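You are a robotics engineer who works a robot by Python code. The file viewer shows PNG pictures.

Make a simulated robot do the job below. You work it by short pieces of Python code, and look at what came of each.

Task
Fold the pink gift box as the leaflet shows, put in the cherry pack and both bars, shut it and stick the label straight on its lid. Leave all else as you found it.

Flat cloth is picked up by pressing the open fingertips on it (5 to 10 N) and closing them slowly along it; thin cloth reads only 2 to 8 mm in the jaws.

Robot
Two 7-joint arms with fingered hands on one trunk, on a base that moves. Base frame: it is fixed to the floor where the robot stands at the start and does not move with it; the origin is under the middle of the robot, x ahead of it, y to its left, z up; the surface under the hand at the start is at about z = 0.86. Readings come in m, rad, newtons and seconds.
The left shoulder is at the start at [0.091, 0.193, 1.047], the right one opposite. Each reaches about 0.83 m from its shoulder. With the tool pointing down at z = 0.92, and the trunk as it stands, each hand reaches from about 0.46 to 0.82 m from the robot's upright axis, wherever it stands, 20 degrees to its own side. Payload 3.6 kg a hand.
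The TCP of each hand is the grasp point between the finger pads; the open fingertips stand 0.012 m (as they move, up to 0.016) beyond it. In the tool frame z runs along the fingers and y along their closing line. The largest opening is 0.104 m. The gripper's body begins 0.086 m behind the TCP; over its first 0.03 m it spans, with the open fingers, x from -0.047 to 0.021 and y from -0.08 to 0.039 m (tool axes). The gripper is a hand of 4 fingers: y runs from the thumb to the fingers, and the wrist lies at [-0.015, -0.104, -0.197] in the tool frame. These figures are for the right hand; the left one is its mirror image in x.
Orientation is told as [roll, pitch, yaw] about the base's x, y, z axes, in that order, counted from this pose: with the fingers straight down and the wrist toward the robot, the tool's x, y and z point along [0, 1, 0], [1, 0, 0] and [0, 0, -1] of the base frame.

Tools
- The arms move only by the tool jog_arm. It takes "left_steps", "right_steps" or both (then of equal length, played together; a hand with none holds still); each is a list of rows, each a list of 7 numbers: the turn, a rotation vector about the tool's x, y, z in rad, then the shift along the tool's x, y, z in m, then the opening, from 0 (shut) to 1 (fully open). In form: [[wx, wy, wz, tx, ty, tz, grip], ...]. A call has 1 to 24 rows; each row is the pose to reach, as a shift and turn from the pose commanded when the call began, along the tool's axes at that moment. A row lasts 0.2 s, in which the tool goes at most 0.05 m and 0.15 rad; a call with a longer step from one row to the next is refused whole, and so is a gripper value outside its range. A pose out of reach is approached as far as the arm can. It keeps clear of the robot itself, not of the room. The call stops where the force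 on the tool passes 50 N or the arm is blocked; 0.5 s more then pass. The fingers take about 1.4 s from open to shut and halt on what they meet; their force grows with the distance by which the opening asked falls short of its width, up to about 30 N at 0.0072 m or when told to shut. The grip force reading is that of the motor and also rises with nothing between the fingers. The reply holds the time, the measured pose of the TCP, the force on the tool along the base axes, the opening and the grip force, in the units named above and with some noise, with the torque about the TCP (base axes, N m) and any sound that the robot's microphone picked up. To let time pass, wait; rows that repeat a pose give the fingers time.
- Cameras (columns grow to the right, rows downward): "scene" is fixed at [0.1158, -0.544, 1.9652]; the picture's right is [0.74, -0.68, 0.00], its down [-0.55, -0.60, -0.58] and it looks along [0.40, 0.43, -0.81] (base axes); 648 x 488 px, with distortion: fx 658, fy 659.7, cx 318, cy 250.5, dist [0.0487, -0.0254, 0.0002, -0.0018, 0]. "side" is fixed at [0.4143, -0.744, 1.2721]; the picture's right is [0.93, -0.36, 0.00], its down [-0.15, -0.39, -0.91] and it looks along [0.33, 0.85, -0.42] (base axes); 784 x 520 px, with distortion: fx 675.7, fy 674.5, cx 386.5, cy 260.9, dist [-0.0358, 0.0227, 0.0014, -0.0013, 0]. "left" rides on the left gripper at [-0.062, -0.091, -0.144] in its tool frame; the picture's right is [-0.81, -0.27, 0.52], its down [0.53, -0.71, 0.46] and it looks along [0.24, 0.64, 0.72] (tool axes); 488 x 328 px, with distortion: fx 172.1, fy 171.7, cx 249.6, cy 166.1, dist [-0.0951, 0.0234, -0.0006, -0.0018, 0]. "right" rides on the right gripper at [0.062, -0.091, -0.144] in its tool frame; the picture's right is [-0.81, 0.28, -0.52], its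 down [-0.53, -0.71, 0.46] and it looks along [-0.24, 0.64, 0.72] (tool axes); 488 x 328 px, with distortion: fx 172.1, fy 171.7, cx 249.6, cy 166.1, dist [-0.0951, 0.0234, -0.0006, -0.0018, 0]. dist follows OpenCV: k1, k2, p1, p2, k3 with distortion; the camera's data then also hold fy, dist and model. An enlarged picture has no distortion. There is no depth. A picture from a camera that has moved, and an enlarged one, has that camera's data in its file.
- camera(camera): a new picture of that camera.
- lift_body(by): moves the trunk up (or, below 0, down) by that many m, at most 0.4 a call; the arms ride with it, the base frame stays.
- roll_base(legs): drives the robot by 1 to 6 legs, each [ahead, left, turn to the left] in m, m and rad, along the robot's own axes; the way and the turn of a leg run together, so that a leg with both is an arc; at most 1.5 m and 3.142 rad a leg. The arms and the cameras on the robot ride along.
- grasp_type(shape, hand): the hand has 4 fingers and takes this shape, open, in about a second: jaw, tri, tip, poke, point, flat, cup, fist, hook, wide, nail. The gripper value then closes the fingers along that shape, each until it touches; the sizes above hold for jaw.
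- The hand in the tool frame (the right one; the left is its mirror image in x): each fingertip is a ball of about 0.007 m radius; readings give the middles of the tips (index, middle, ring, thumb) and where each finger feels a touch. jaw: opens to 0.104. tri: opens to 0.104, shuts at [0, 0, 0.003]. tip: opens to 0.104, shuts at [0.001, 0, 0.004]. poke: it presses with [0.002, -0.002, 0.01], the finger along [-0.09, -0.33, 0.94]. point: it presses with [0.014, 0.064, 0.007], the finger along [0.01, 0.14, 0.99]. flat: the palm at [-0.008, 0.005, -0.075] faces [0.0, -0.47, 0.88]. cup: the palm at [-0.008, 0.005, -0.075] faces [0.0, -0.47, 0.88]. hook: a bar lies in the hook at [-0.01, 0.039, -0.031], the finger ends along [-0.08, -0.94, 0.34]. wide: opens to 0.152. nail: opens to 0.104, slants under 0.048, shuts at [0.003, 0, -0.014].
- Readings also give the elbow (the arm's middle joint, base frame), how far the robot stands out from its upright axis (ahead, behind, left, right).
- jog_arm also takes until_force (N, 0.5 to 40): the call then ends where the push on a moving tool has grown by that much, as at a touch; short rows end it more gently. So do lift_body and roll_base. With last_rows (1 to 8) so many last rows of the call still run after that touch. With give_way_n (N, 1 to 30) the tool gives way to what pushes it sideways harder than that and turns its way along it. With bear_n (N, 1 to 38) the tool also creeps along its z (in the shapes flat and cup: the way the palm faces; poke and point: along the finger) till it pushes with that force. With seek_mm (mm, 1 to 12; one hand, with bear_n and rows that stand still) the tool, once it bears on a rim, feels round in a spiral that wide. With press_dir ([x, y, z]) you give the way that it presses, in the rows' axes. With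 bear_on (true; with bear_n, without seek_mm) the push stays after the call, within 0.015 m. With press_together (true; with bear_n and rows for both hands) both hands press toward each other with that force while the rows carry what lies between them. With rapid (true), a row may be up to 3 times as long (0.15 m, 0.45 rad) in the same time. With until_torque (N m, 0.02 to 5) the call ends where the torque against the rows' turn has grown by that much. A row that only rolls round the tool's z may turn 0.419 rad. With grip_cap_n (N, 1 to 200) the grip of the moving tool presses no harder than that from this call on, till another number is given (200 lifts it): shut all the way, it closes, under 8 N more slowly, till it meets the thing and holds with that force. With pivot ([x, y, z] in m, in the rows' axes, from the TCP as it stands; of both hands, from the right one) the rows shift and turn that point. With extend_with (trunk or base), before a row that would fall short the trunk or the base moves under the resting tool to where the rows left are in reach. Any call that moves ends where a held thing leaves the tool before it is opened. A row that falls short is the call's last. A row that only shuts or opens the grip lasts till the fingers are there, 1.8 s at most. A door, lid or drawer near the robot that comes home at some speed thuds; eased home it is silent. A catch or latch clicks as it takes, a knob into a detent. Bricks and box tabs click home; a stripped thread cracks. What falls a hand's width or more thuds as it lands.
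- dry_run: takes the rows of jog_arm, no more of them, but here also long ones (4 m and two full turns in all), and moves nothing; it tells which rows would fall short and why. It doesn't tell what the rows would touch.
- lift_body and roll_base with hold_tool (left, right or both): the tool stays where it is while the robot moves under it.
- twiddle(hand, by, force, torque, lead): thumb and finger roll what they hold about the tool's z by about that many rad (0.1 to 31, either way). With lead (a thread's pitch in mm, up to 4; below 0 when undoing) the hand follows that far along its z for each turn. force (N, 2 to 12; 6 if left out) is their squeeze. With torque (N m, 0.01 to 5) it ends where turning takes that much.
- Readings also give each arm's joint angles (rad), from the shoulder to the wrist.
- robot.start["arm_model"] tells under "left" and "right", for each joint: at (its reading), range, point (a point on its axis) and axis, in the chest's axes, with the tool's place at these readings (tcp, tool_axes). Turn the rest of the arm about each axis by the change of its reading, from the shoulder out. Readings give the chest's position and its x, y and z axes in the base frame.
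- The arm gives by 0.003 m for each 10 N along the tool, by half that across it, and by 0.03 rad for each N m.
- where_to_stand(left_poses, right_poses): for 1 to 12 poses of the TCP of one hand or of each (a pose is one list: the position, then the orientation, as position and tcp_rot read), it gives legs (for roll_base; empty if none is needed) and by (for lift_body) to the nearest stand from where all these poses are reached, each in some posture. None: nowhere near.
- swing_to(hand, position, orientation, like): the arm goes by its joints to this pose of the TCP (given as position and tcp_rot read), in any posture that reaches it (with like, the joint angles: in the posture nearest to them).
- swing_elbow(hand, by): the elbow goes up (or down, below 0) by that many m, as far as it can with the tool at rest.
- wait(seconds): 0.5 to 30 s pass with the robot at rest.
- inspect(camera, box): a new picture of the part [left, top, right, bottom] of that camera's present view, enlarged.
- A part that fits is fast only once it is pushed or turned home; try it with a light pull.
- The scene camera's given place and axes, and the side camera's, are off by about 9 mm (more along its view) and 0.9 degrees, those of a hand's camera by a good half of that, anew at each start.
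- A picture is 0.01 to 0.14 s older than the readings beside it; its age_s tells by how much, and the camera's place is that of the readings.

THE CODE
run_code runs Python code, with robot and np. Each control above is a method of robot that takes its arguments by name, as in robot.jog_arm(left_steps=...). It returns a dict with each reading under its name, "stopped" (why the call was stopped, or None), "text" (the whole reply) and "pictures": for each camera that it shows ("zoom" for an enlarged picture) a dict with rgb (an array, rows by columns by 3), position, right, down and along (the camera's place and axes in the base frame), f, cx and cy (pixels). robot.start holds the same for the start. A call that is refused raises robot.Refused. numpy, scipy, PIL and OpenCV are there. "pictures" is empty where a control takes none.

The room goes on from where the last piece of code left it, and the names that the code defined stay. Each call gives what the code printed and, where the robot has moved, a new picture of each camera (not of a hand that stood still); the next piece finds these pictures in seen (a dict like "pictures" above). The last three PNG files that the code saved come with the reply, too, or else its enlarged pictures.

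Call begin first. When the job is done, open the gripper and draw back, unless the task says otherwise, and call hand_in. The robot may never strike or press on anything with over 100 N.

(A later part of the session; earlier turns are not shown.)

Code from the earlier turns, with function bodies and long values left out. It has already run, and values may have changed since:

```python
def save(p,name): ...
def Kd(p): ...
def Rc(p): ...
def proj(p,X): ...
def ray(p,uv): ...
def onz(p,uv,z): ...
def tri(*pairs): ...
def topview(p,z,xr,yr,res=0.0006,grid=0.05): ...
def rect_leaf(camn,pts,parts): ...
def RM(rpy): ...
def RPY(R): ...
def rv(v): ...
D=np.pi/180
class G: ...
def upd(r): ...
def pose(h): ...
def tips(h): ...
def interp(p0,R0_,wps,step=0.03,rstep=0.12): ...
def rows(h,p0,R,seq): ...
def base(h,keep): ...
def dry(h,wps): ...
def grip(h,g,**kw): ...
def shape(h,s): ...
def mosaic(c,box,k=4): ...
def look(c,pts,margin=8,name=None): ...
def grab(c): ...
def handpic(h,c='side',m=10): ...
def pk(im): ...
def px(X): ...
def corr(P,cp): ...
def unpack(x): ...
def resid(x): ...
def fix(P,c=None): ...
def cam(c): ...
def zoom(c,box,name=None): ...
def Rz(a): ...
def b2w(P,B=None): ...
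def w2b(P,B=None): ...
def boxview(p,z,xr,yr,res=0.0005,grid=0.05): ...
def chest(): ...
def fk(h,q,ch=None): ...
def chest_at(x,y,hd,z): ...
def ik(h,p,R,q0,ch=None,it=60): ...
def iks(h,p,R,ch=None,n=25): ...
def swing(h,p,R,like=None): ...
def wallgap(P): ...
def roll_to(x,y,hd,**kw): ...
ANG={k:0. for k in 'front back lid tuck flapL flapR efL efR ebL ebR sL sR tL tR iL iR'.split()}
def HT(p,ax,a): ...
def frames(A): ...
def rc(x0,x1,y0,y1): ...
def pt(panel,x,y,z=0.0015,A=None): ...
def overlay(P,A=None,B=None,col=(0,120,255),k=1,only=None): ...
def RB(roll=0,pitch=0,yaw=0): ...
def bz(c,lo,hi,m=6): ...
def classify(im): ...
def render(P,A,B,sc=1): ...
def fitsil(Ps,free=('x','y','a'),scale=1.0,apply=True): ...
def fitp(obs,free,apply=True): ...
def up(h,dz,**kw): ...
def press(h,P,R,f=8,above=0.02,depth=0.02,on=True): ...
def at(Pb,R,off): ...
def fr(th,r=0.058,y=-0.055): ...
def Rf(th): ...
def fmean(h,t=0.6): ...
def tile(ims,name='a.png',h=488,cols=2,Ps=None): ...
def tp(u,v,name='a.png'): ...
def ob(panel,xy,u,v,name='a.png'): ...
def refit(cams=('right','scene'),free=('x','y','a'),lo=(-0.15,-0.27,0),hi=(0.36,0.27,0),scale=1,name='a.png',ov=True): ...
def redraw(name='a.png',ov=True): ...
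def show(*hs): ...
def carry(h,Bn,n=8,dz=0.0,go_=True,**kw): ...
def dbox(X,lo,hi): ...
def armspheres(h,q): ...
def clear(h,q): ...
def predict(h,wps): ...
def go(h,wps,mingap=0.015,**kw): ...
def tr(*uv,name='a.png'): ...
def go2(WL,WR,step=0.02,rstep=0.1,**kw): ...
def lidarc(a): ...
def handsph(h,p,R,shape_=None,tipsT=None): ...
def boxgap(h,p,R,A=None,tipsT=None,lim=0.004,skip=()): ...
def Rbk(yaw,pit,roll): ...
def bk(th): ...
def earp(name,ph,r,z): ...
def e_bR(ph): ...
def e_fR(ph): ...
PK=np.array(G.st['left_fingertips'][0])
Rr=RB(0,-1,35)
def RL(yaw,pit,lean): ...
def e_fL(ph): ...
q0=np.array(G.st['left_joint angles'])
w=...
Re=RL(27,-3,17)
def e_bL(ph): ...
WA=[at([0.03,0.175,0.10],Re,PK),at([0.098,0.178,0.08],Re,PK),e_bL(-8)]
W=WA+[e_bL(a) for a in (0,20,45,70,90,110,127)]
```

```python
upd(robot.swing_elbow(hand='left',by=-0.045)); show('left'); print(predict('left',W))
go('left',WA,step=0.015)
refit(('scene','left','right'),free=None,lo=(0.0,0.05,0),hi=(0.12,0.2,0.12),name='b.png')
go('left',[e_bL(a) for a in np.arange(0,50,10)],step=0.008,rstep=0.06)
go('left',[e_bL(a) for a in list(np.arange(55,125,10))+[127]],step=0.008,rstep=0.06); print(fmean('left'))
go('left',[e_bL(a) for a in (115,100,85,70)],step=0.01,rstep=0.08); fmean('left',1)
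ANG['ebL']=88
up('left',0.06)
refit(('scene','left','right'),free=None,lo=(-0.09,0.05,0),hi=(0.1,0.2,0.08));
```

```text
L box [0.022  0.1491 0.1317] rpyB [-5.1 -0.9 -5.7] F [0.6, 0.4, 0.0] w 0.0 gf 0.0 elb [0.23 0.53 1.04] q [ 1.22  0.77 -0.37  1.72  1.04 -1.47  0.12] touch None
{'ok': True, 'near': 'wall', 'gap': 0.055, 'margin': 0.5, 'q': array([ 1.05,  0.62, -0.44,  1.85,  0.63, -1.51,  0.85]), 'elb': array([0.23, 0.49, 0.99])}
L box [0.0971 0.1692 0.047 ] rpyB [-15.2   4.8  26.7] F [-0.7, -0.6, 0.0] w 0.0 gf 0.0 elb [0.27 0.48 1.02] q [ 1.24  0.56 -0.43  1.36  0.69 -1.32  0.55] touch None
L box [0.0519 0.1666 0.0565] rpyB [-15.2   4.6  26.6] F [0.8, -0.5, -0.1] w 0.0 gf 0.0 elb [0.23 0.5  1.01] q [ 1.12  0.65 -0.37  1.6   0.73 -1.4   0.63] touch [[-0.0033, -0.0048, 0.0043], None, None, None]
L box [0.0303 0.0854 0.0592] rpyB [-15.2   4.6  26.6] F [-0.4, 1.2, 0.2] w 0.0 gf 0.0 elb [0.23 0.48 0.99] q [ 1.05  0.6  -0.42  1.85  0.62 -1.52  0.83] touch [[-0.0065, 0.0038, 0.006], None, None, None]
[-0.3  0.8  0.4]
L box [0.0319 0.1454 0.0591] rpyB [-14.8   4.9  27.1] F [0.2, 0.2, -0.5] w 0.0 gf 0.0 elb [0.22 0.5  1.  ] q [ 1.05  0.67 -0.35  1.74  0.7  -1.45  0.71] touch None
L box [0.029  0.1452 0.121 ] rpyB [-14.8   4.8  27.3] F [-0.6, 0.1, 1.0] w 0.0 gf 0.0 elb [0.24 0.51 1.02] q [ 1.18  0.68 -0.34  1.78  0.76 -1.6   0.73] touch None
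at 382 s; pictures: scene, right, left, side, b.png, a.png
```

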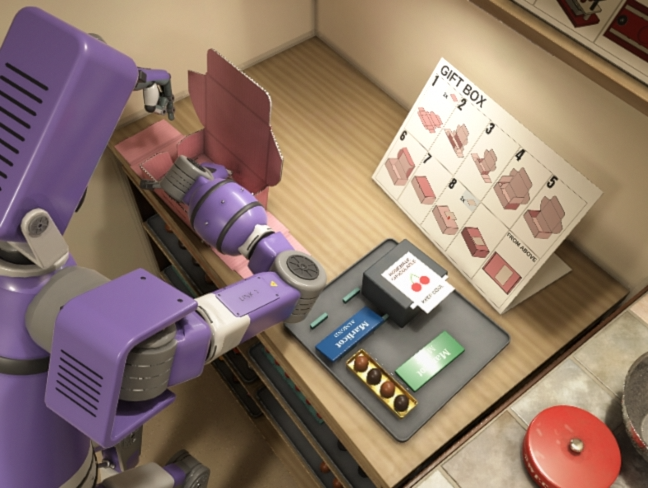

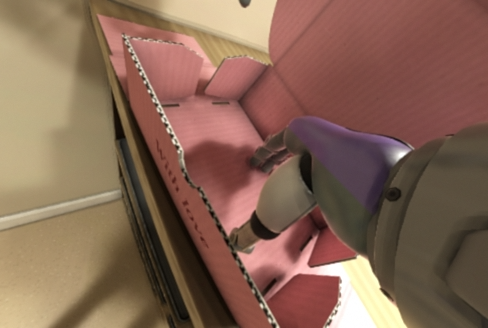

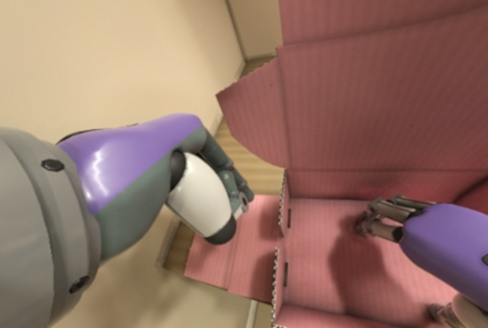

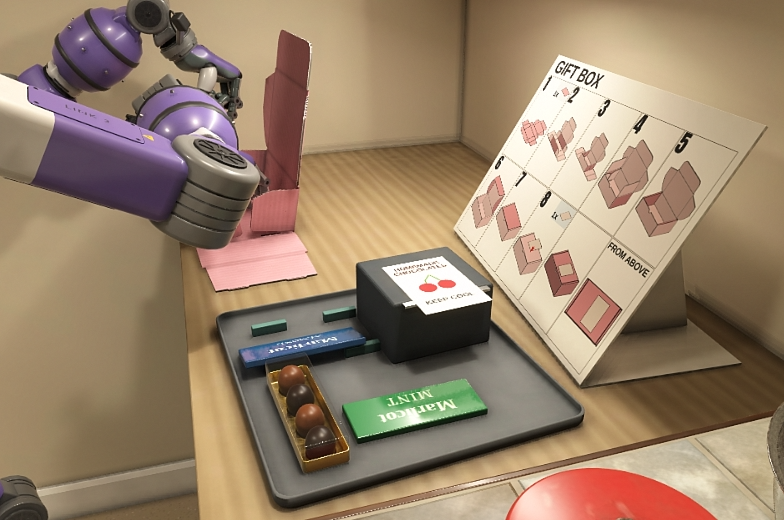

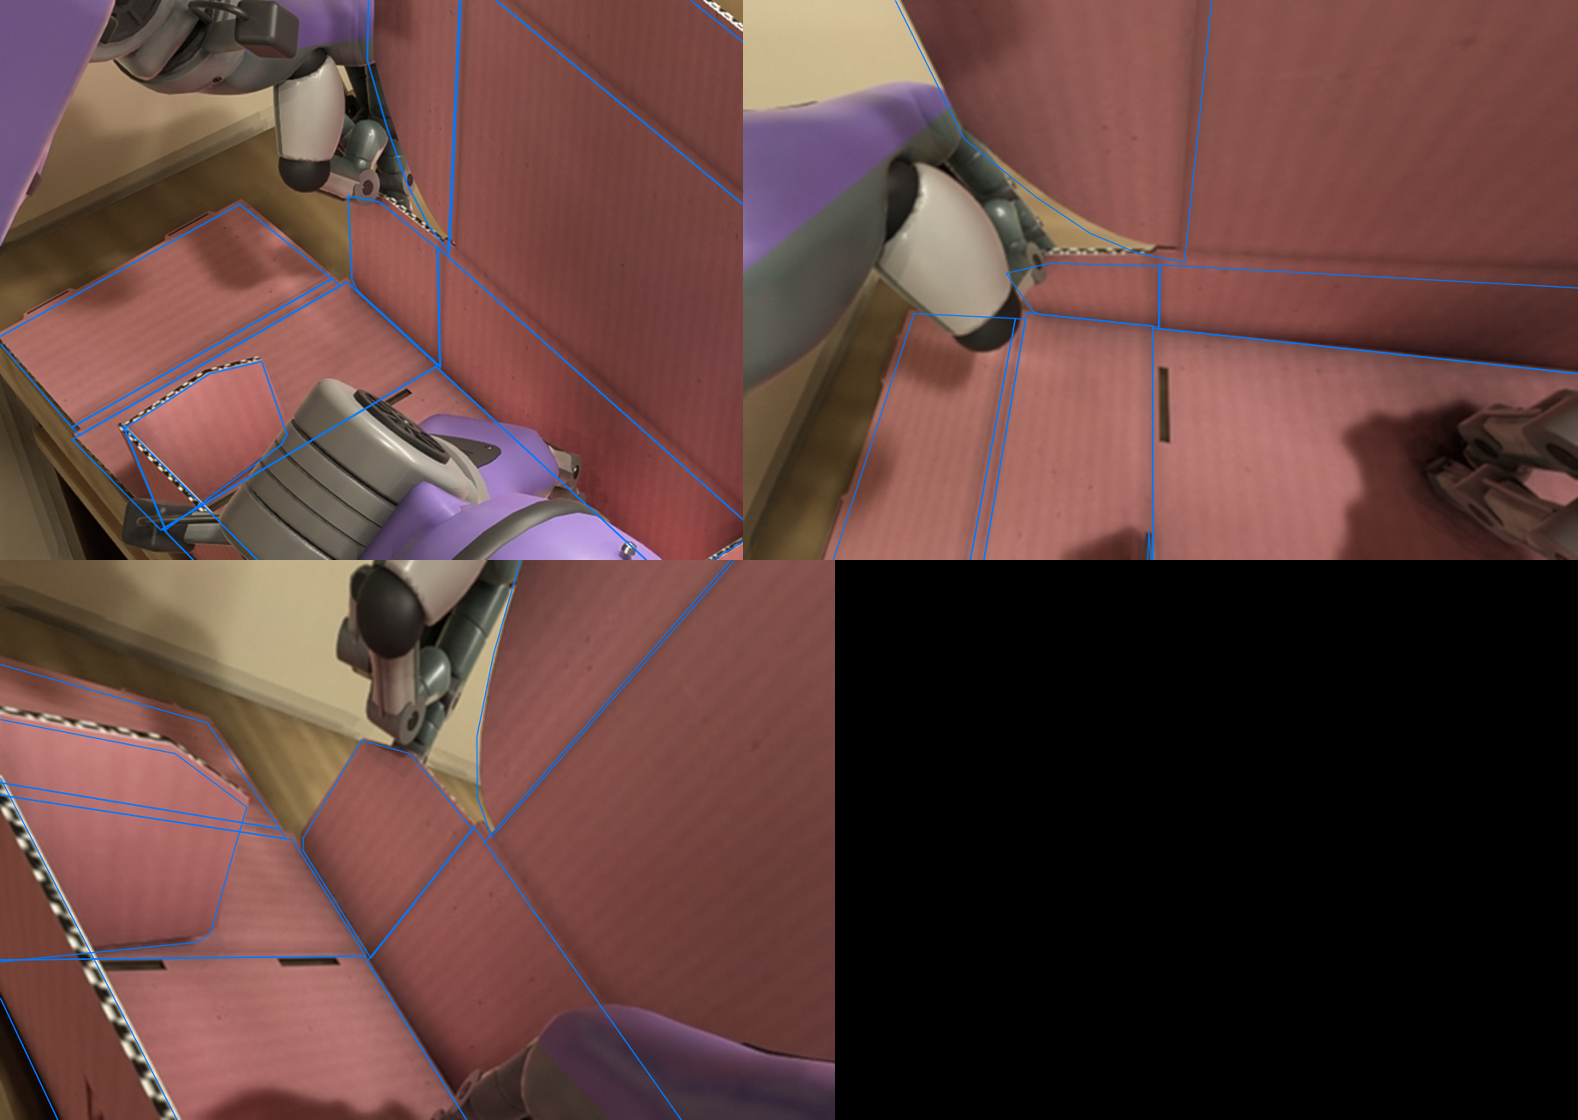

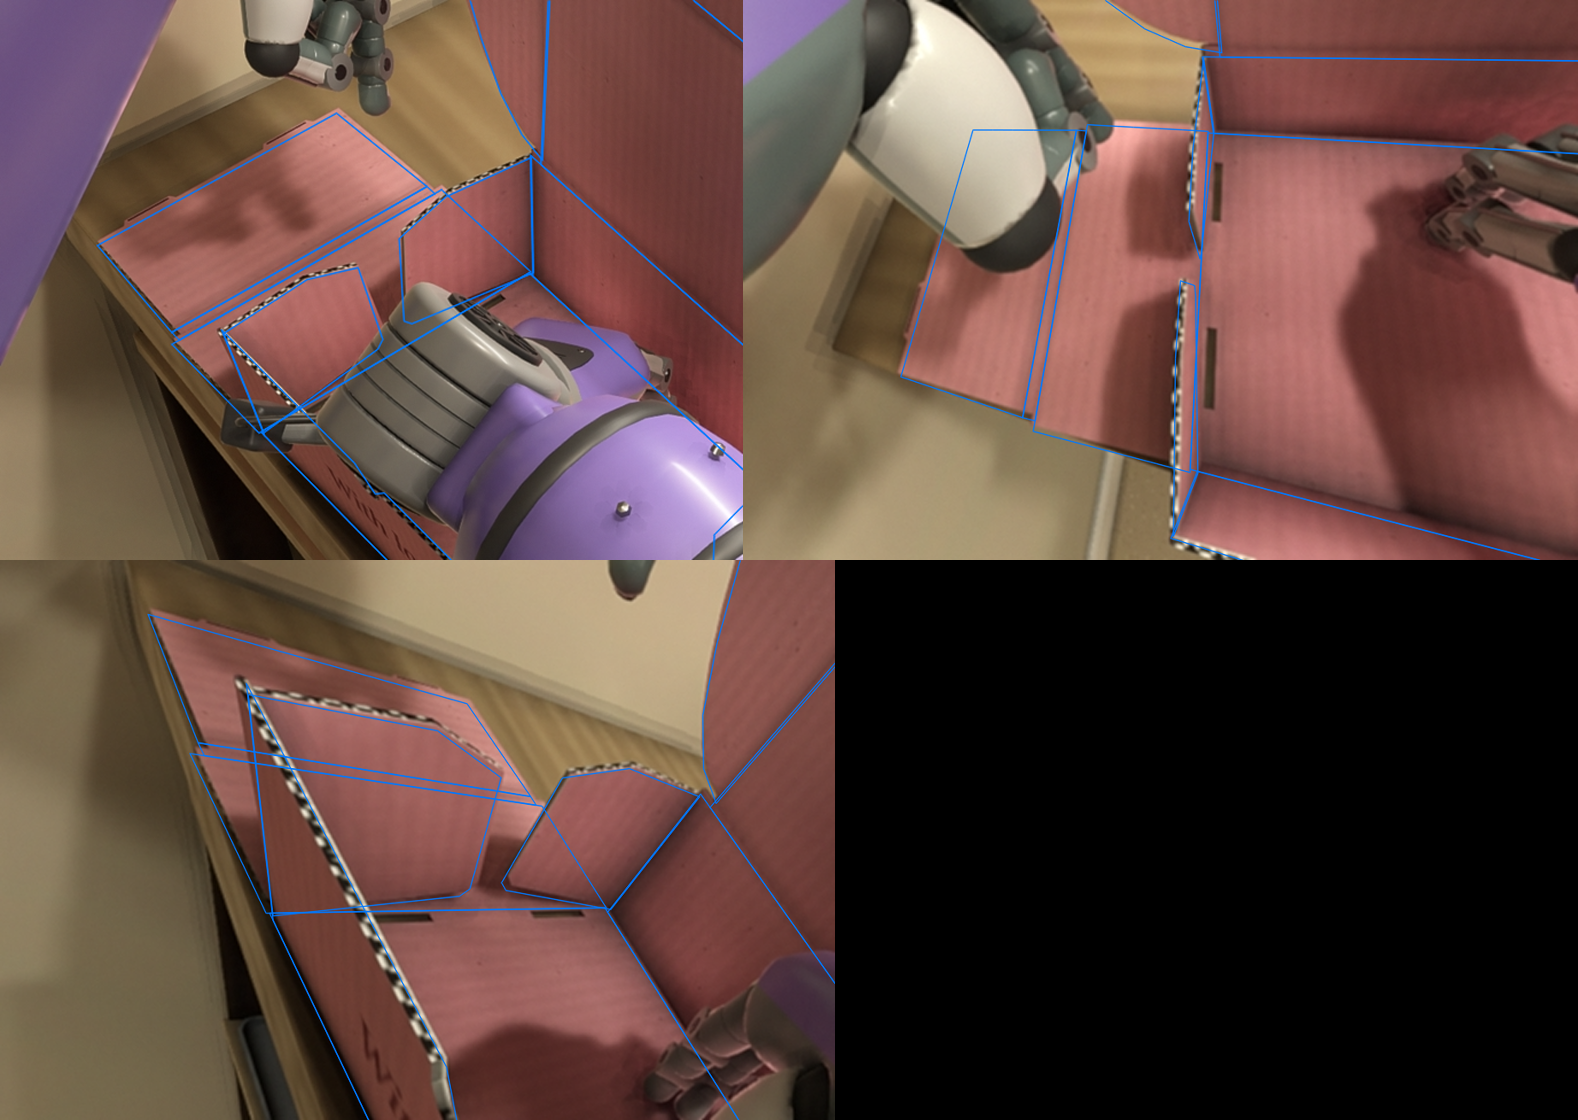

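```python
ANG.update(back=83.5,lid=-2)
p,R=pose('right'); go('right',[(p,R)]*4,bear_n=4,bear_on=True)
Rp=RL(10,-12,0)
def pushrot(a,c=(0,-0.025)):
    c=np.array([*c,0]); P=c+Rz(a*D)@(np.array([-0.088,0.085,0.045])-c)
    return at(P,Rz(a*0.5*D)@Rp,PK)
WA=[at([-0.05,0.12,0.12],Rp,PK),at([-0.10,0.085,0.10],Rp,PK),at([-0.10,0.085,0.047],Rp,PK)]
W=[pushrot(a) for a in np.arange(0,-31,-5)]
print(predict('left',WA+W)); dry('left',WA+W); print([boxgap('left',p,R,lim=0.003) for p,R,_ in interp(*pose('left'),WA,0.02,0.2)])
go('left',WA,step=0.02)
go('left',W,step=0.007); show('right')
B0=G.B.copy(); c=b2w([0,-0.025,0]); G.B=np.r_[(c+Rz(-30*D)@(b2w([0,0,0])-c))[:2],B0[2]-30*D]
refit(('scene','right','left'),free=None,lo=(-0.1,-0.27,0),hi=(0.12,0.27,0.1));
```

```text
R box [-0.0084 -0.0245  0.0132] rpyB [ 0.3 -1.1 35.1] F [-0.1, 0.2, 2.7] w 0.088 gf 0.1 elb [ 0.48 -0.07  1.04] q [ 1.49  0.26 -1.37  1.78  0.49 -1.4   1.09] touch [None, [-0.0109, 0.0536, 0.012], None, [0.0045, -0.0551, 0.0104]]
{'ok': False, 'near': 'wall', 'gap': 0.047, 'margin': 0.03, 'q': array([ 0.76,  0.94, -0.36,  2.07,  0.78, -1.02,  0.32]), 'elb': array([0.13, 0.54, 1.02])}
every row is in reach
left fingertips at the last pose, as now bent (base frame): [[0.537, 0.427, 0.906], [0.524, 0.439, 0.954], [0.521, 0.456, 0.961], [0.525, 0.424, 0.948]]
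[{}, {}, {}, {}, {}, {}, {}, {}, {}, {}, {}, {('front', 'f0'): -1}]
L box [-0.1001  0.085   0.0521] rpyB [ -0.1 -12.3   9.6] F [0.3, -0.6, -0.4] w 0.0 gf 0.2 elb [0.07 0.53 1.  ] q [ 0.46  0.95 -0.24  2.45  0.4  -1.26  0.76] touch None
L box [-0.0249  0.1168  0.0456] rpyB [  0.2 -11.7  -4.8] F [0.6, -0.2, 0.5] w 0.0 gf 0.0 elb [0.12 0.54 1.02] q [ 0.75  0.94 -0.37  2.07  0.77 -1.02  0.33] touch None
R box [-0.0085 -0.0254  0.0132] rpyB [ 0.4 -1.1 34.9] F [-0.2, -1.1, 4.3] w 0.0896 gf 0.1 elb [ 0.48 -0.07  1.04] q [ 1.49  0.26 -1.37  1.78  0.49 -1.4   1.09] touch [None, [-0.0103, 0.0534, 0.0121], None, [0.0014, -0.0549, 0.0104]]
at 391 s; pictures: scene, left, side, a.png
```

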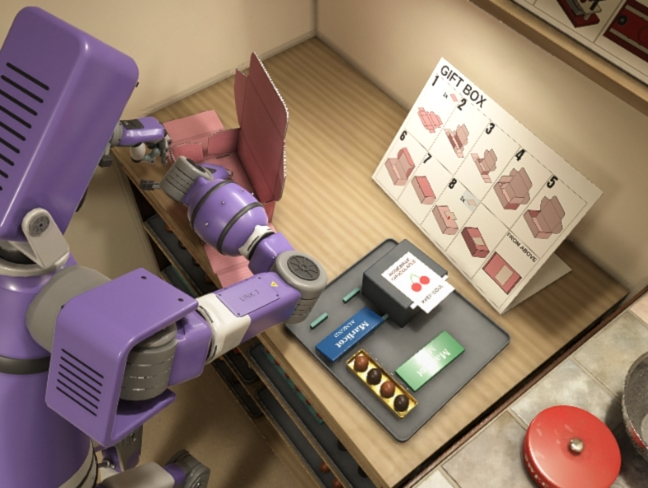

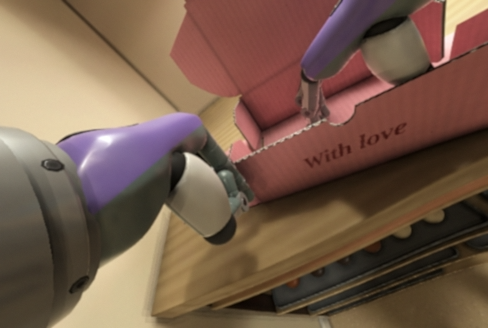

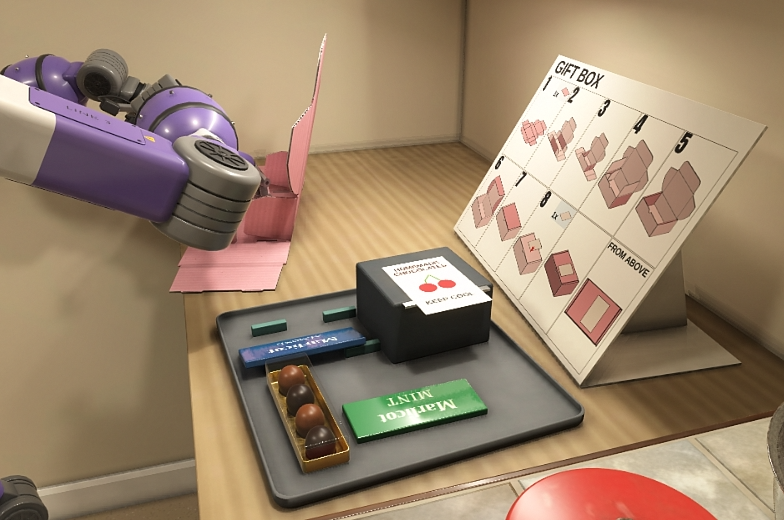

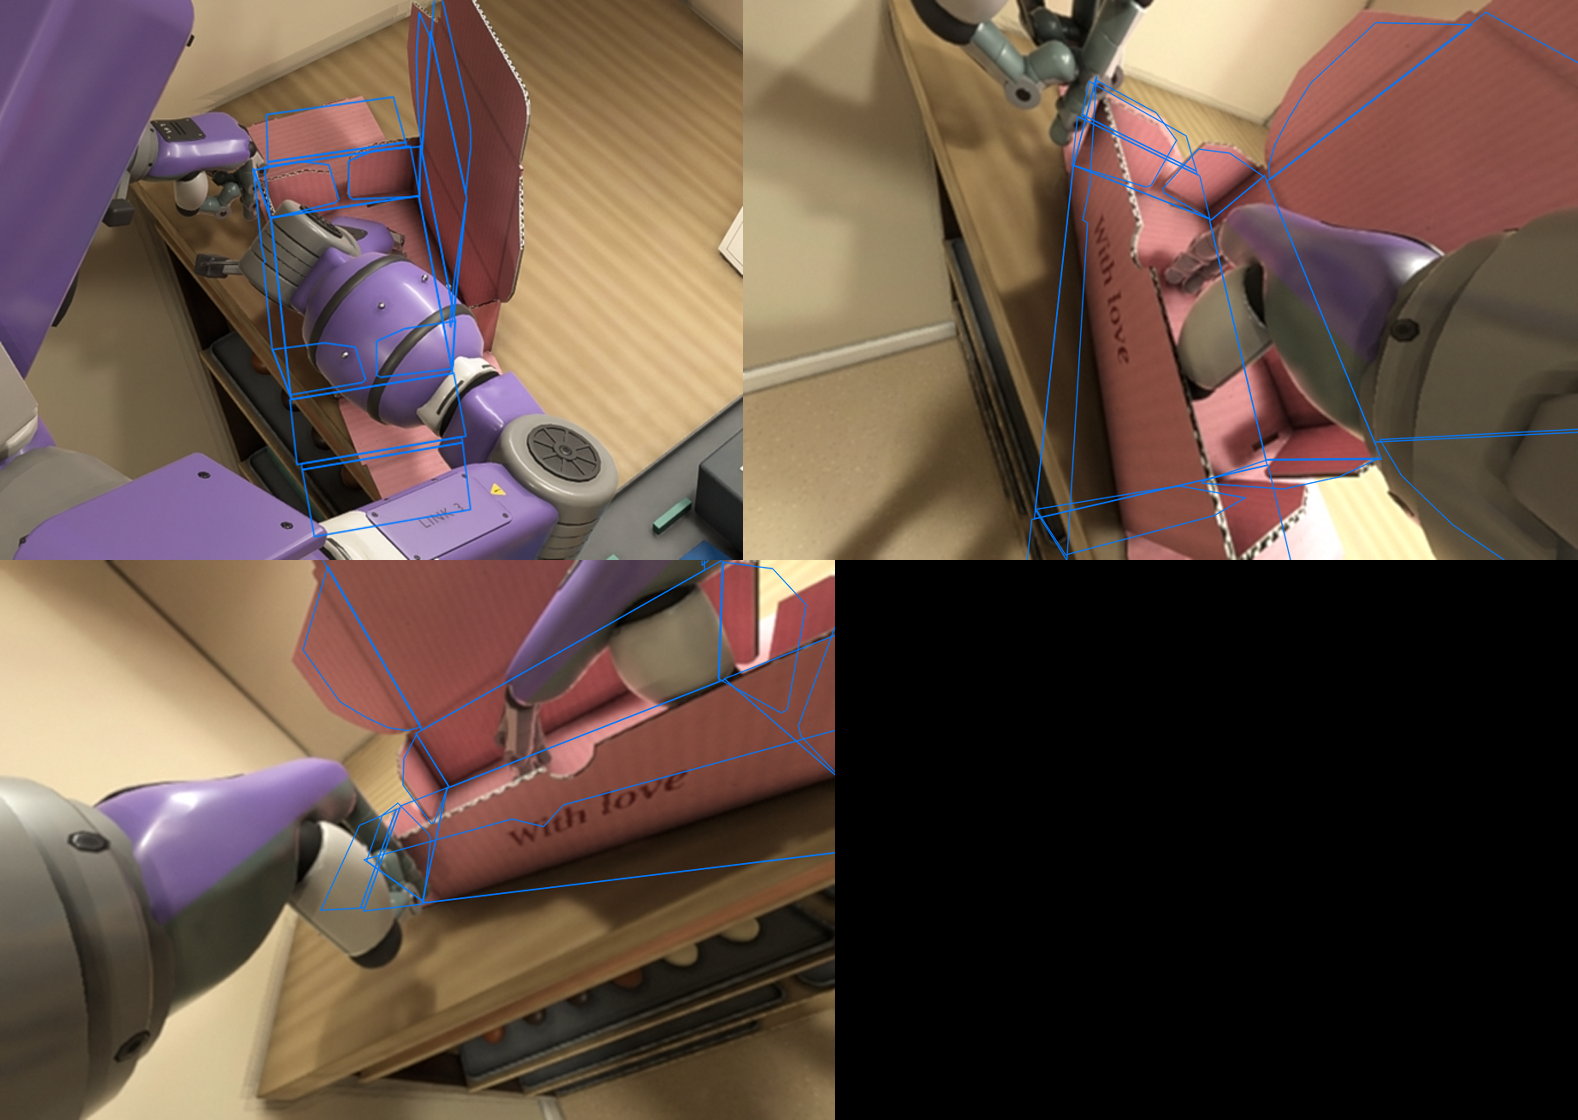

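```python
Pd=cam('side')
fitp([(Pd,'iR',(-0.068,-0.267,0.003),np.array([170,291.])),(Pd,'iR',(0.068,-0.267,0.003),np.array([275.5,288.5])),ob('iL',(0.068,0.267,0.003),361,97)],['x','y','a'])
print(w2b(tips('right')),w2b(tips('left'))[0])
up('right',0.008,quiet=True)
p,R=pose('right'); go('right',[(p+Rz(G.B[2])@[-0.042,0,0],R)],step=0.005)
show('left'); G.B+=[-0.022,0.0,-12*D]
refit(('scene','side'),free=None,lo=(-0.1,-0.27,0),hi=(0.12,0.27,0.1));
```

```text
fit B [0.5867 0.2991] -19.0 {} res [ 0.3  0.3 -0.3  0.9 -0.2 -0.7]
[[-0.0055  0.023   0.0104]
 [ 0.0091  0.0141  0.0103]
 [ 0.0226  0.0029  0.0129]
 [-0.0623 -0.0645  0.0087]] [-0.0907  0.1061  0.0422]
R box [-0.0719 -0.0207  0.0187] rpyB [ 0.5 -1.2 53.9] F [1.1, -0.5, 0.0] w 0.089 gf 0.0 elb [ 0.47 -0.06  1.03] q [ 1.47  0.2  -1.38  1.85  0.45 -1.5   1.16] touch None
L box [-0.0921  0.1078  0.0457] rpyB [ -0.1 -11.9  14. ] F [-0.2, 0.1, 0.4] w 0.0 gf 0.0 elb [0.12 0.54 1.02] q [ 0.75  0.94 -0.37  2.07  0.77 -1.02  0.33] touch [[-0.0079, 0.0147, -0.0268], None, None, None]
at 394 s; pictures: scene, right, side, a.png
```

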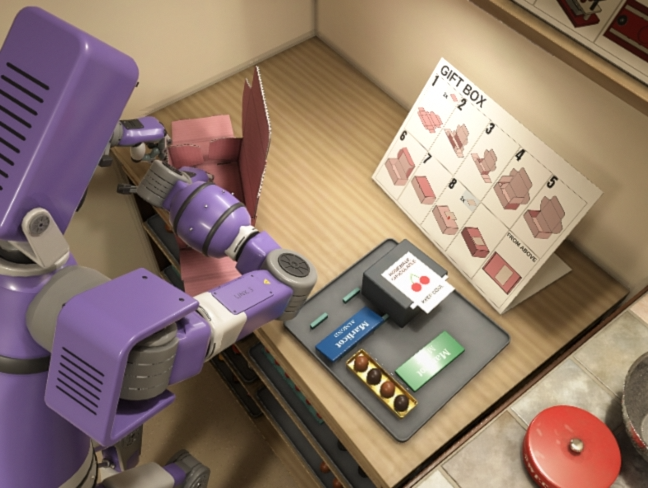

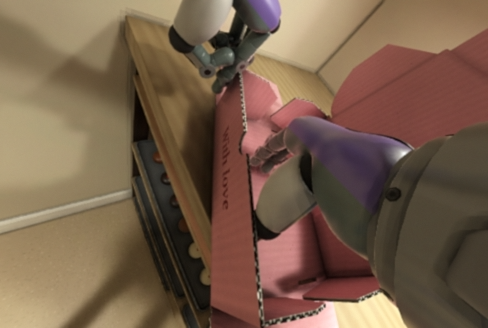

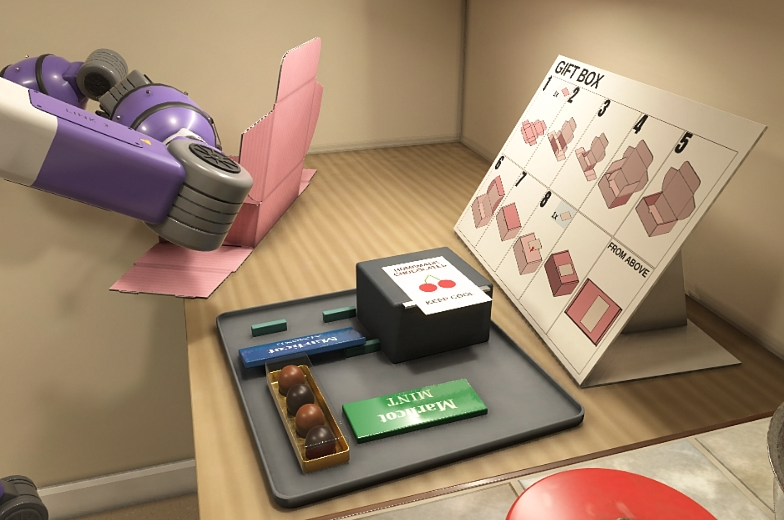

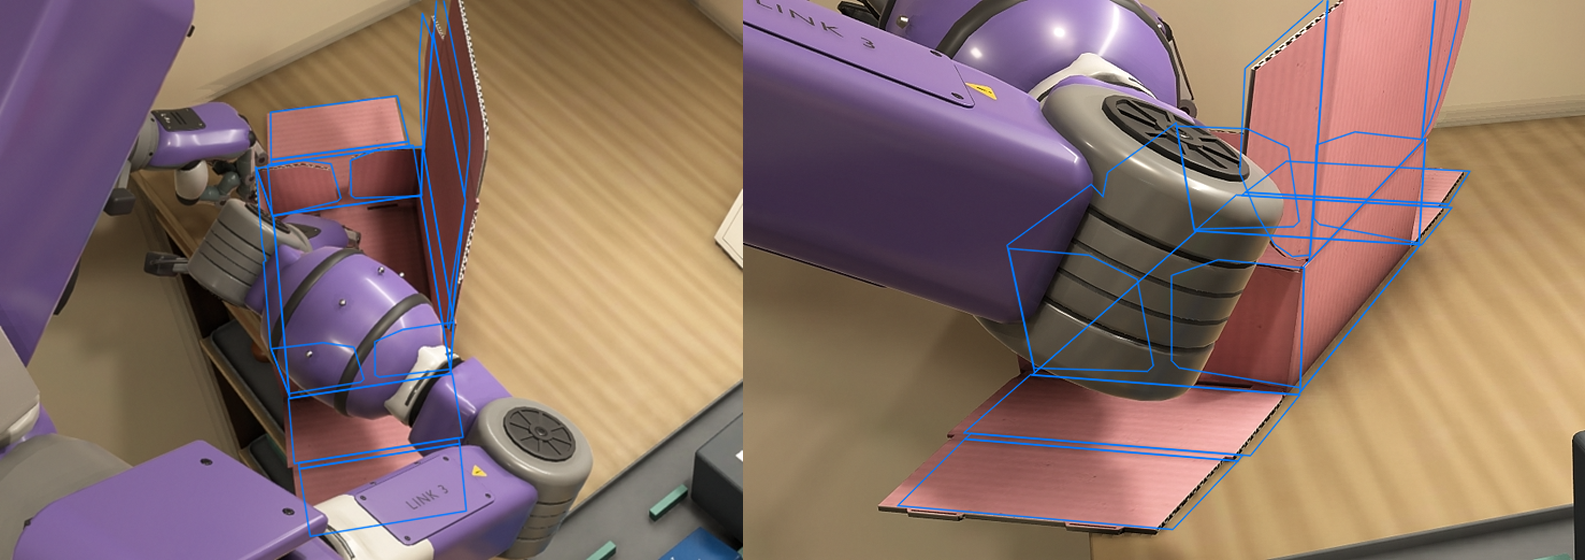

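```python
fitp([ob('iR',(-0.068,-0.267,0.003),879,508),ob('iR',(0.068,-0.267,0.003),1157,528),ob('iL',(0.068,0.267,0.003),398,97),ob('iL',(-0.068,0.267,0.003),272,113),ob('iL',(0.068,0.267,0.003),1466,171)],['x','y','a'])
p,R=pose('right'); go('right',[(p+Rz(G.B[2])@[0.012,0,0.005],R),(p+Rz(G.B[2])@[0.012,0,0.11],R)],step=0.02)
p,R=pose('left'); go('left',[(p+Rz(G.B[2])@[-0.01,0,0.0],R),(p+Rz(G.B[2])@[-0.005,-0.01,0.085],R)],step=0.02)
go('right',[(b2w([-0.01,-0.22,0.14]),RB(0,-5,80))])
go('left',[(b2w([-0.04,0.05,0.135]),RB(0,0,15))])
roll_to(0.0,0.04,15*D,hold_tool='both')
shape('left','jaw'); grip('left',0.8)
refit(('scene','side','right','left'),free=None,lo=(-0.1,-0.27,0),hi=(0.12,0.27,0.1));
```

```text
fit B [0.5595 0.2965] -31.5 {} res [ 1.7 -2.1 -1.2  2.7 -0.9  0.8 -1.9  0.4  1.1  0.2]
R box [-0.0336 -0.0205  0.1319] rpyB [ 0.5 -1.2 66.4] F [-0.1, -0.2, 0.0] w 0.0893 gf 0.1 elb [ 0.5  -0.05  1.09] q [ 1.67  0.18 -1.22  1.92  0.68 -1.69  1.12] touch None
L box [-0.0972  0.0939  0.131 ] rpyB [  0.2 -11.7  26.6] F [0.1, 1.4, -0.1] w 0.0 gf 0.1 elb [0.14 0.56 1.05] q [ 0.92  1.   -0.31  2.18  0.92 -1.23  0.39] touch None
!! off target [ 0.0233  0.0469 -0.0033]
R box [-0.0147 -0.1679  0.1367] rpyB [ 0.3 -3.8 76.4] F [0.5, 0.5, 0.2] w 0.0893 gf 0.0 elb [ 0.48 -0.18  1.08] q [ 1.55  0.61 -1.12  2.51  0.78 -1.68  1.09] touch None
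   >> None ['right hand out of reach, approached as far as the arm can: row 6 (row 6: joint 4 at its end (1 is at the shoulder); short by 0.025 m and 0.035 rad)']
L box [-0.0388  0.0459  0.1353] rpyB [ 0.1 -0.2 15. ] F [0.7, -0.5, 0.3] w 0.0 gf 0.1 elb [0.24 0.53 1.05] q [ 1.27  0.76 -0.56  2.03  1.01 -1.52  0.28] touch None
base [-0.0021, 0.0411, 0.259] [0.668, 0.26, 0.43, 0.409] None
L box [-0.0385  0.0488  0.1362] rpyB [ 0.  -0.1 15. ] F [0.8, 0.1, 0.0] w 0.0 gf 0.0 elb [0.2  0.46 1.06] q [ 1.45  0.59 -0.62  1.55  0.99 -1.44  0.02] touch None
R box [-0.0141 -0.1649  0.1383] rpyB [ 0.3 -3.7 76.3] F [0.0, -0.2, 0.7] w 0.0893 gf 0.0 elb [ 0.4  -0.2   1.09] q [ 1.6   0.56 -1.11  2.14  0.83 -1.48  0.85] touch None
at 406 s; pictures: scene, right, left, side, a.png
```

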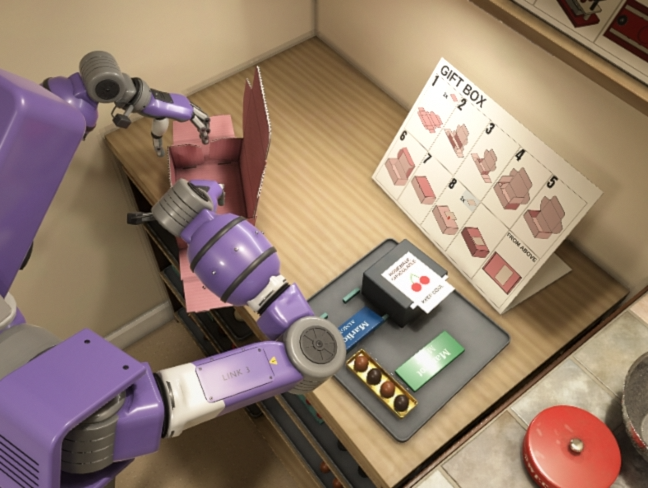

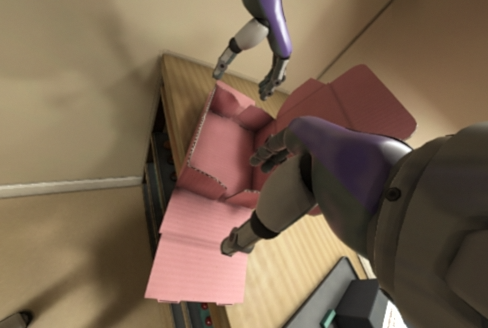

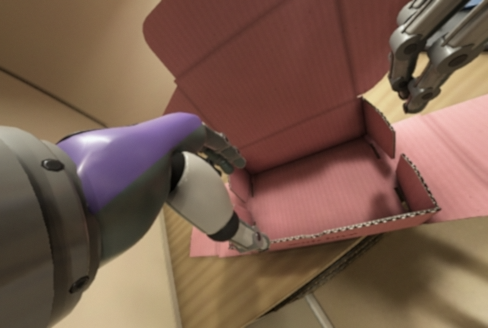

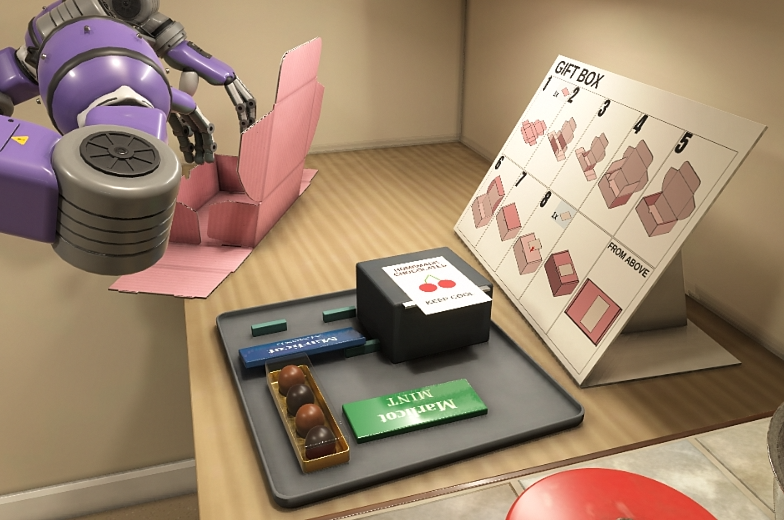

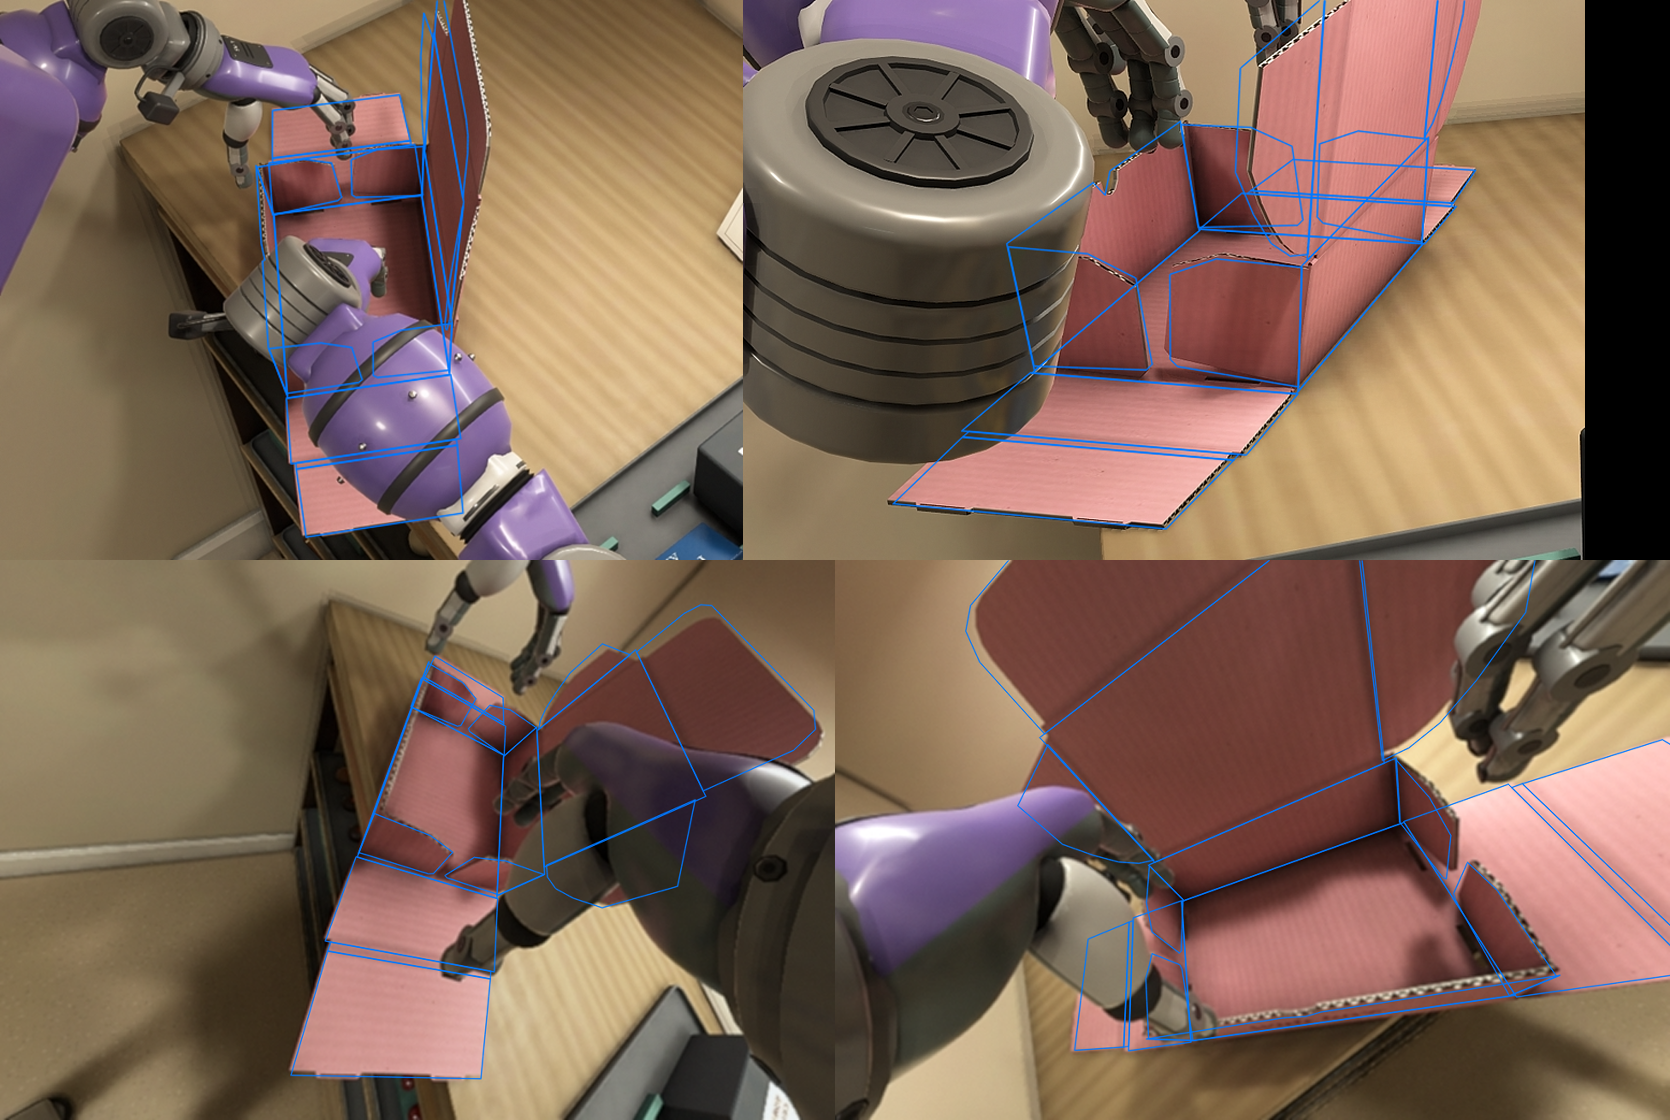

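```python
ANG.update(back=81,lid=-3,front=86)
JG={0:[[0.0055,0.007,0.004],[-0.011,0.007,0.004],[-0.027,0.008,0],[0,-0.008,0.003]],1:[[0.006,0.059,0.003],[-0.011,0.059,0.004],[-0.028,0.06,0],[0,-0.06,0.002]]}
def jt(g,h='right'):
    T=np.array(JG[0])*(1-g)+np.array(JG[1])*g
    return T*[1 if h=='right' else -1,1,1]
def sideA(n,al,ps): return {'s'+n:al,'t'+n:ps/2,'i'+n:ps/2}
def sidew(n,al,ps,pit,g,s=0.06,x0=0.0,yaw=90,off=0.0095):
    sg=1 if n=='L' else -1; h='left' if n=='L' else 'right'
    P=pt('i'+n,x0,sg*(0.1955+s),0.0015-off,A=sideA(n,al,ps)); R=RB(0,pit,-sg*yaw)
    return (*at(P,R,jt(g,h)[1]),g)
PA=[(-8,0,-45,0.7,0.066),(0,0,-45,0.7,0.066),(20,0,-42,0.7,0.063),(45,0,-35,0.7,0.06),(70,0,-28,0.7,0.06),(90,0,-25,0.75,0.06),(90,30,-22,0.75,0.058),(90,60,-18,0.75,0.057),(90,90,-15,0.75,0.056),(90,115,-8,0.6,0.054),(90,135,-2,0.47,0.052),(90,158,0,0.3,0.05),(90,180,0,0.1,0.048)]
for al,ps,pit,g,s in PA:
    w=sidew('R',al,ps,pit,g,s,x0=-0.003); 
    print(al,ps,np.round(w2b(w[0]+w[1]@jt(g)[3]),3),boxgap('right',w[0],w[1],A=sideA('R',max(al,0),ps),tipsT=jt(g),lim=0.002),predict('right',[w]))
```

```text
-8 0 [-0.014 -0.322 -0.089] {('iR', 'f0'): 1} {'ok': True, 'near': 'table', 'gap': 0.043, 'margin': 0.15, 'q': array([ 0.08,  0.69, -0.36,  2.02, -0.91,  0.21,  1.33]), 'elb': array([ 0.1 , -0.33,  0.95])}
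0 0 [-0.014 -0.325 -0.069] {('iR', 'f0'): -9, ('iR', 'tip0'): 0, ('iR', 'f1'): -6, ('iR', 'tip1'): 1, ('iR', 'f2'): -7, ('iR', 'tip2'): -3} {'ok': True, 'near': 'table', 'gap': 0.051, 'margin': 0.13, 'q': array([ 0.08,  0.76, -0.38,  2.09, -0.91,  0.14,  1.38]), 'elb': array([ 0.11, -0.34,  0.96])}
20 0 [-0.014 -0.32  -0.016] {('iR', 'f0'): -7, ('iR', 'tip0'): 0, ('iR', 'f1'): -4, ('iR', 'tip1'): 1, ('iR', 'f2'): -6, ('iR', 'tip2'): -2} {'ok': True, 'near': 'tray', 'gap': 0.082, 'margin': 0.09, 'q': array([ 0.33,  1.05, -0.65,  2.28, -0.66, -0.17,  1.36]), 'elb': array([ 0.18, -0.38,  1.02])}
45 0 [-0.014 -0.294  0.044] {('iR', 'f0'): -6, ('iR', 'tip0'): 0, ('iR', 'f1'): -1, ('iR', 'tip1'): 0, ('iR', 'f2'): -3, ('iR', 'tip2'): -1} {'ok': True, 'near': 'tray', 'gap': 0.118, 'margin': 0.07, 'q': array([ 0.87,  1.15, -0.99,  2.43,  0.01, -0.48,  0.97]), 'elb': array([ 0.25, -0.37,  1.06])}
70 0 [-0.014 -0.251  0.09 ] {('iR', 'f0'): -2, ('iR', 'tip0'): 1, ('iR', 'f1'): 2, ('iR', 'tip1'): 0, ('iR', 'f2'): 1, ('iR', 'tip2'): 0} {'ok': True, 'near': 'tray', 'gap': 0.122, 'margin': 0.11, 'q': array([ 1.22,  0.98, -1.06,  2.4 ,  0.47, -0.79,  0.74]), 'elb': array([ 0.31, -0.33,  1.06])}
90 0 [-0.014 -0.211  0.103] {('iR', 'f0'): 1, ('iR', 'tip0'): 1, ('iR', 'tip1'): 0, ('iR', 'tip2'): 1} {'ok': True, 'near': 'tray', 'gap': 0.118, 'margin': 0.24, 'q': array([ 1.36,  0.81, -1.08,  2.27,  0.6 , -0.92,  0.68]), 'elb': array([ 0.35, -0.28,  1.06])}
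90 30 [-0.014 -0.18   0.103] {('iR', 'tip0'): 1, ('iR', 'tip1'): 0} {'ok': True, 'near': 'tray', 'gap': 0.111, 'margin': 0.35, 'q': array([ 1.43,  0.69, -1.1 ,  2.15,  0.65, -0.97,  0.64]), 'elb': array([ 0.37, -0.25,  1.06])}
90 60 [-0.014 -0.157  0.09 ] {('iR', 'tip0'): 1, ('iR', 'tip1'): 1} {'ok': True, 'near': 'tray', 'gap': 0.105, 'margin': 0.4, 'q': array([ 1.47,  0.6 , -1.14,  2.02,  0.69, -1.01,  0.59]), 'elb': array([ 0.38, -0.22,  1.06])}
90 90 [-0.014 -0.146  0.066] {('iR', 'tip0'): 1, ('iR', 'tip1'): 0} {'ok': True, 'near': 'tray', 'gap': 0.099, 'margin': 0.43, 'q': array([ 1.47,  0.54, -1.17,  1.93,  0.7 , -1.  ,  0.56]), 'elb': array([ 0.38, -0.2 ,  1.05])}
90 115 [-0.014 -0.134  0.055] {('iR', 'tip0'): 1, ('iR', 'tip1'): 0} {'ok': True, 'near': 'tray', 'gap': 0.1, 'margin': 0.44, 'q': array([ 1.51,  0.48, -1.2 ,  1.83,  0.78, -1.08,  0.51]), 'elb': array([ 0.39, -0.18,  1.05])}
90 135 [-0.014 -0.13   0.046] {('iR', 'tip0'): 1, ('iR', 'tip1'): 1} {'ok': True, 'near': 'tray', 'gap': 0.102, 'margin': 0.46, 'q': array([ 1.54,  0.43, -1.22,  1.76,  0.85, -1.15,  0.48]), 'elb': array([ 0.39, -0.16,  1.06])}
90 158 [-0.014 -0.128  0.034] {('iR', 'tip0'): 1, ('iR', 'tip1'): 1} {'ok': True, 'near': 'tray', 'gap': 0.1, 'margin': 0.46, 'q': array([ 1.53,  0.43, -1.23,  1.75,  0.86, -1.16,  0.47]), 'elb': array([ 0.39, -0.16,  1.06])}
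90 180 [-0.014 -0.125  0.028] {('efR', 'tip3'): 2, ('sR', 'tip3'): 0, ('iR', 'tip0'): 1, ('iR', 'f1'): 1, ('iR', 'tip1'): 1, ('iR', 'tip2'): 2} {'ok': True, 'near': 'tray', 'gap': 0.098, 'margin': 0.44, 'q': array([ 1.51,  0.45, -1.24,  1.77,  0.84, -1.15,  0.48]), 'elb': array([ 0.39, -0.17,  1.05])}
at 406 s; pictures: none, as the robot has not moved
```

```python
Rl=RB(0,-1,5); go('left',[(b2w([-0.005,0.045,0.13]),Rl,0.8)])
print(boxgap('left',b2w([-0.005,0.045,0.013]),Rl,lim=0.012,skip=('base',)))
press('left',[-0.005,0.045,0.015],Rl,f=20,above=0.012)
shape('right','point'); fmean('right',1); TIP=np.array(G.st['right_fingertips'][0]); print(TIP)
def sidep(n,al,ps,pit,s=0.06,x0=0.0,yaw=90,off=0.0095,tip=None):
    sg=1 if n=='L' else -1
    P=pt('i'+n,x0,sg*(0.1955+s),0.0015-off,A=sideA(n,al,ps))
    return at(P,RB(0,pit,-sg*yaw),TIP if tip is None else tip)
KA=np.array([(-9,-30,0.066),(0,-30,0.066),(20,-28,0.062),(45,-22,0.06),(90,-12,0.06)])
KB=np.array([(0,-12,0.06),(45,-6,0.058),(90,2,0.056),(125,14,0.054)])
def sA(al): return sidep('R',al,0,np.interp(al,KA[:,0],KA[:,1]),np.interp(al,KA[:,0],KA[:,2]),x0=-0.005)
def sB(ps): return sidep('R',90,ps,np.interp(ps,KB[:,0],KB[:,1]),np.interp(ps,KB[:,0],KB[:,2]),x0=-0.005)
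WA=[at([-0.005,-0.27,0.07],RB(0,-22,90),TIP),at([-0.005,-0.288,0.02],RB(0,-30,90),TIP),at([-0.005,-0.283,-0.02],RB(0,-30,90),TIP),at([-0.005,-0.264,-0.022],RB(0,-30,90),TIP)]
print([boxgap('right',p,R,lim=0.002) for p,R,_ in interp(*pose('right'),WA,0.03,0.2)]); print(predict('right',WA))
W=WA+[sA(a) for a in (0,20,45,70,90)]+[sB(a) for a in (30,60,90,120)]
print(predict('right',W)); dry('right',W)
for a in (0,20,45,70,90): print(a,boxgap('right',*sA(a),A=sideA('R',a,0),lim=0.003))
for a in (30,60,90,110,125): print(a,boxgap('right',*sB(a),A=sideA('R',90,a),lim=0.003))
```

```text
L box [-0.0035  0.0443  0.1293] rpyB [-0.1 -1.1  4.9] F [0.0, -0.4, 0.9] w 0.0849 gf 0.1 elb [0.23 0.44 1.07] q [ 1.51  0.5  -0.65  1.37  1.07 -1.39 -0.21] touch None
{('table', 'f0'): 10, ('table', 'tip0'): 3, ('table', 'f1'): 9, ('table', 'tip1'): 1, ('table', 'tip2'): 5, ('table', 'tip3'): 2}
L box [-0.0031  0.0452  0.0145] rpyB [ 0.6 -1.1  4.9] F [1.7, 0.4, 20.2] w 0.0839 gf 0.1 elb [0.2  0.42 1.02] q [ 1.32  0.47 -0.67  1.28  1.   -1.16 -0.32] touch [None, [0.008, 0.0487, 0.0116], None, [-0.0024, -0.058, 0.0111]]
[ 0.0136  0.0625 -0.0003]
[{}, {}, {}, {}, {}, {}, {}, {}, {}, {}, {}, {('iR', 'f0'): 2}]
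{'ok': False, 'near': 'table', 'gap': 0.034, 'margin': 0.03, 'q': array([ 0.52,  1.15, -0.91,  2.15, -0.56, -0.19,  1.34]), 'elb': array([ 0.21, -0.39,  1.05])}
{'ok': False, 'near': 'table', 'gap': 0.034, 'margin': 0.03, 'q': array([ 1.86,  0.42, -1.48,  1.61,  1.24, -1.2 ,  0.45]), 'elb': array([ 0.42, -0.15,  1.14])}
every row is in reach
right fingertips at the last pose, as now bent (base frame): [[0.526, 0.25, 0.919], [0.517, 0.19, 0.99], [0.529, 0.181, 0.995], [0.509, 0.229, 0.952]]
0 {('iR', 'f0'): -8, ('iR', 'tip0'): 1}
20 {('iR', 'f0'): -6, ('iR', 'tip0'): 1}
45 {('iR', 'f0'): -4, ('iR', 'tip0'): 0}
70 {('iR', 'f0'): 0, ('iR', 'tip0'): 0}
90 {('iR', 'f0'): 2, ('iR', 'tip0'): 0}
30 {('iR', 'tip0'): 1}
60 {('iR', 'tip0'): 1}
90 {('iR', 'tip0'): 0}
110 {('iR', 'tip0'): 0}
125 {('iR', 'tip0'): 1}
at 414 s; pictures: scene, right, left, side
```

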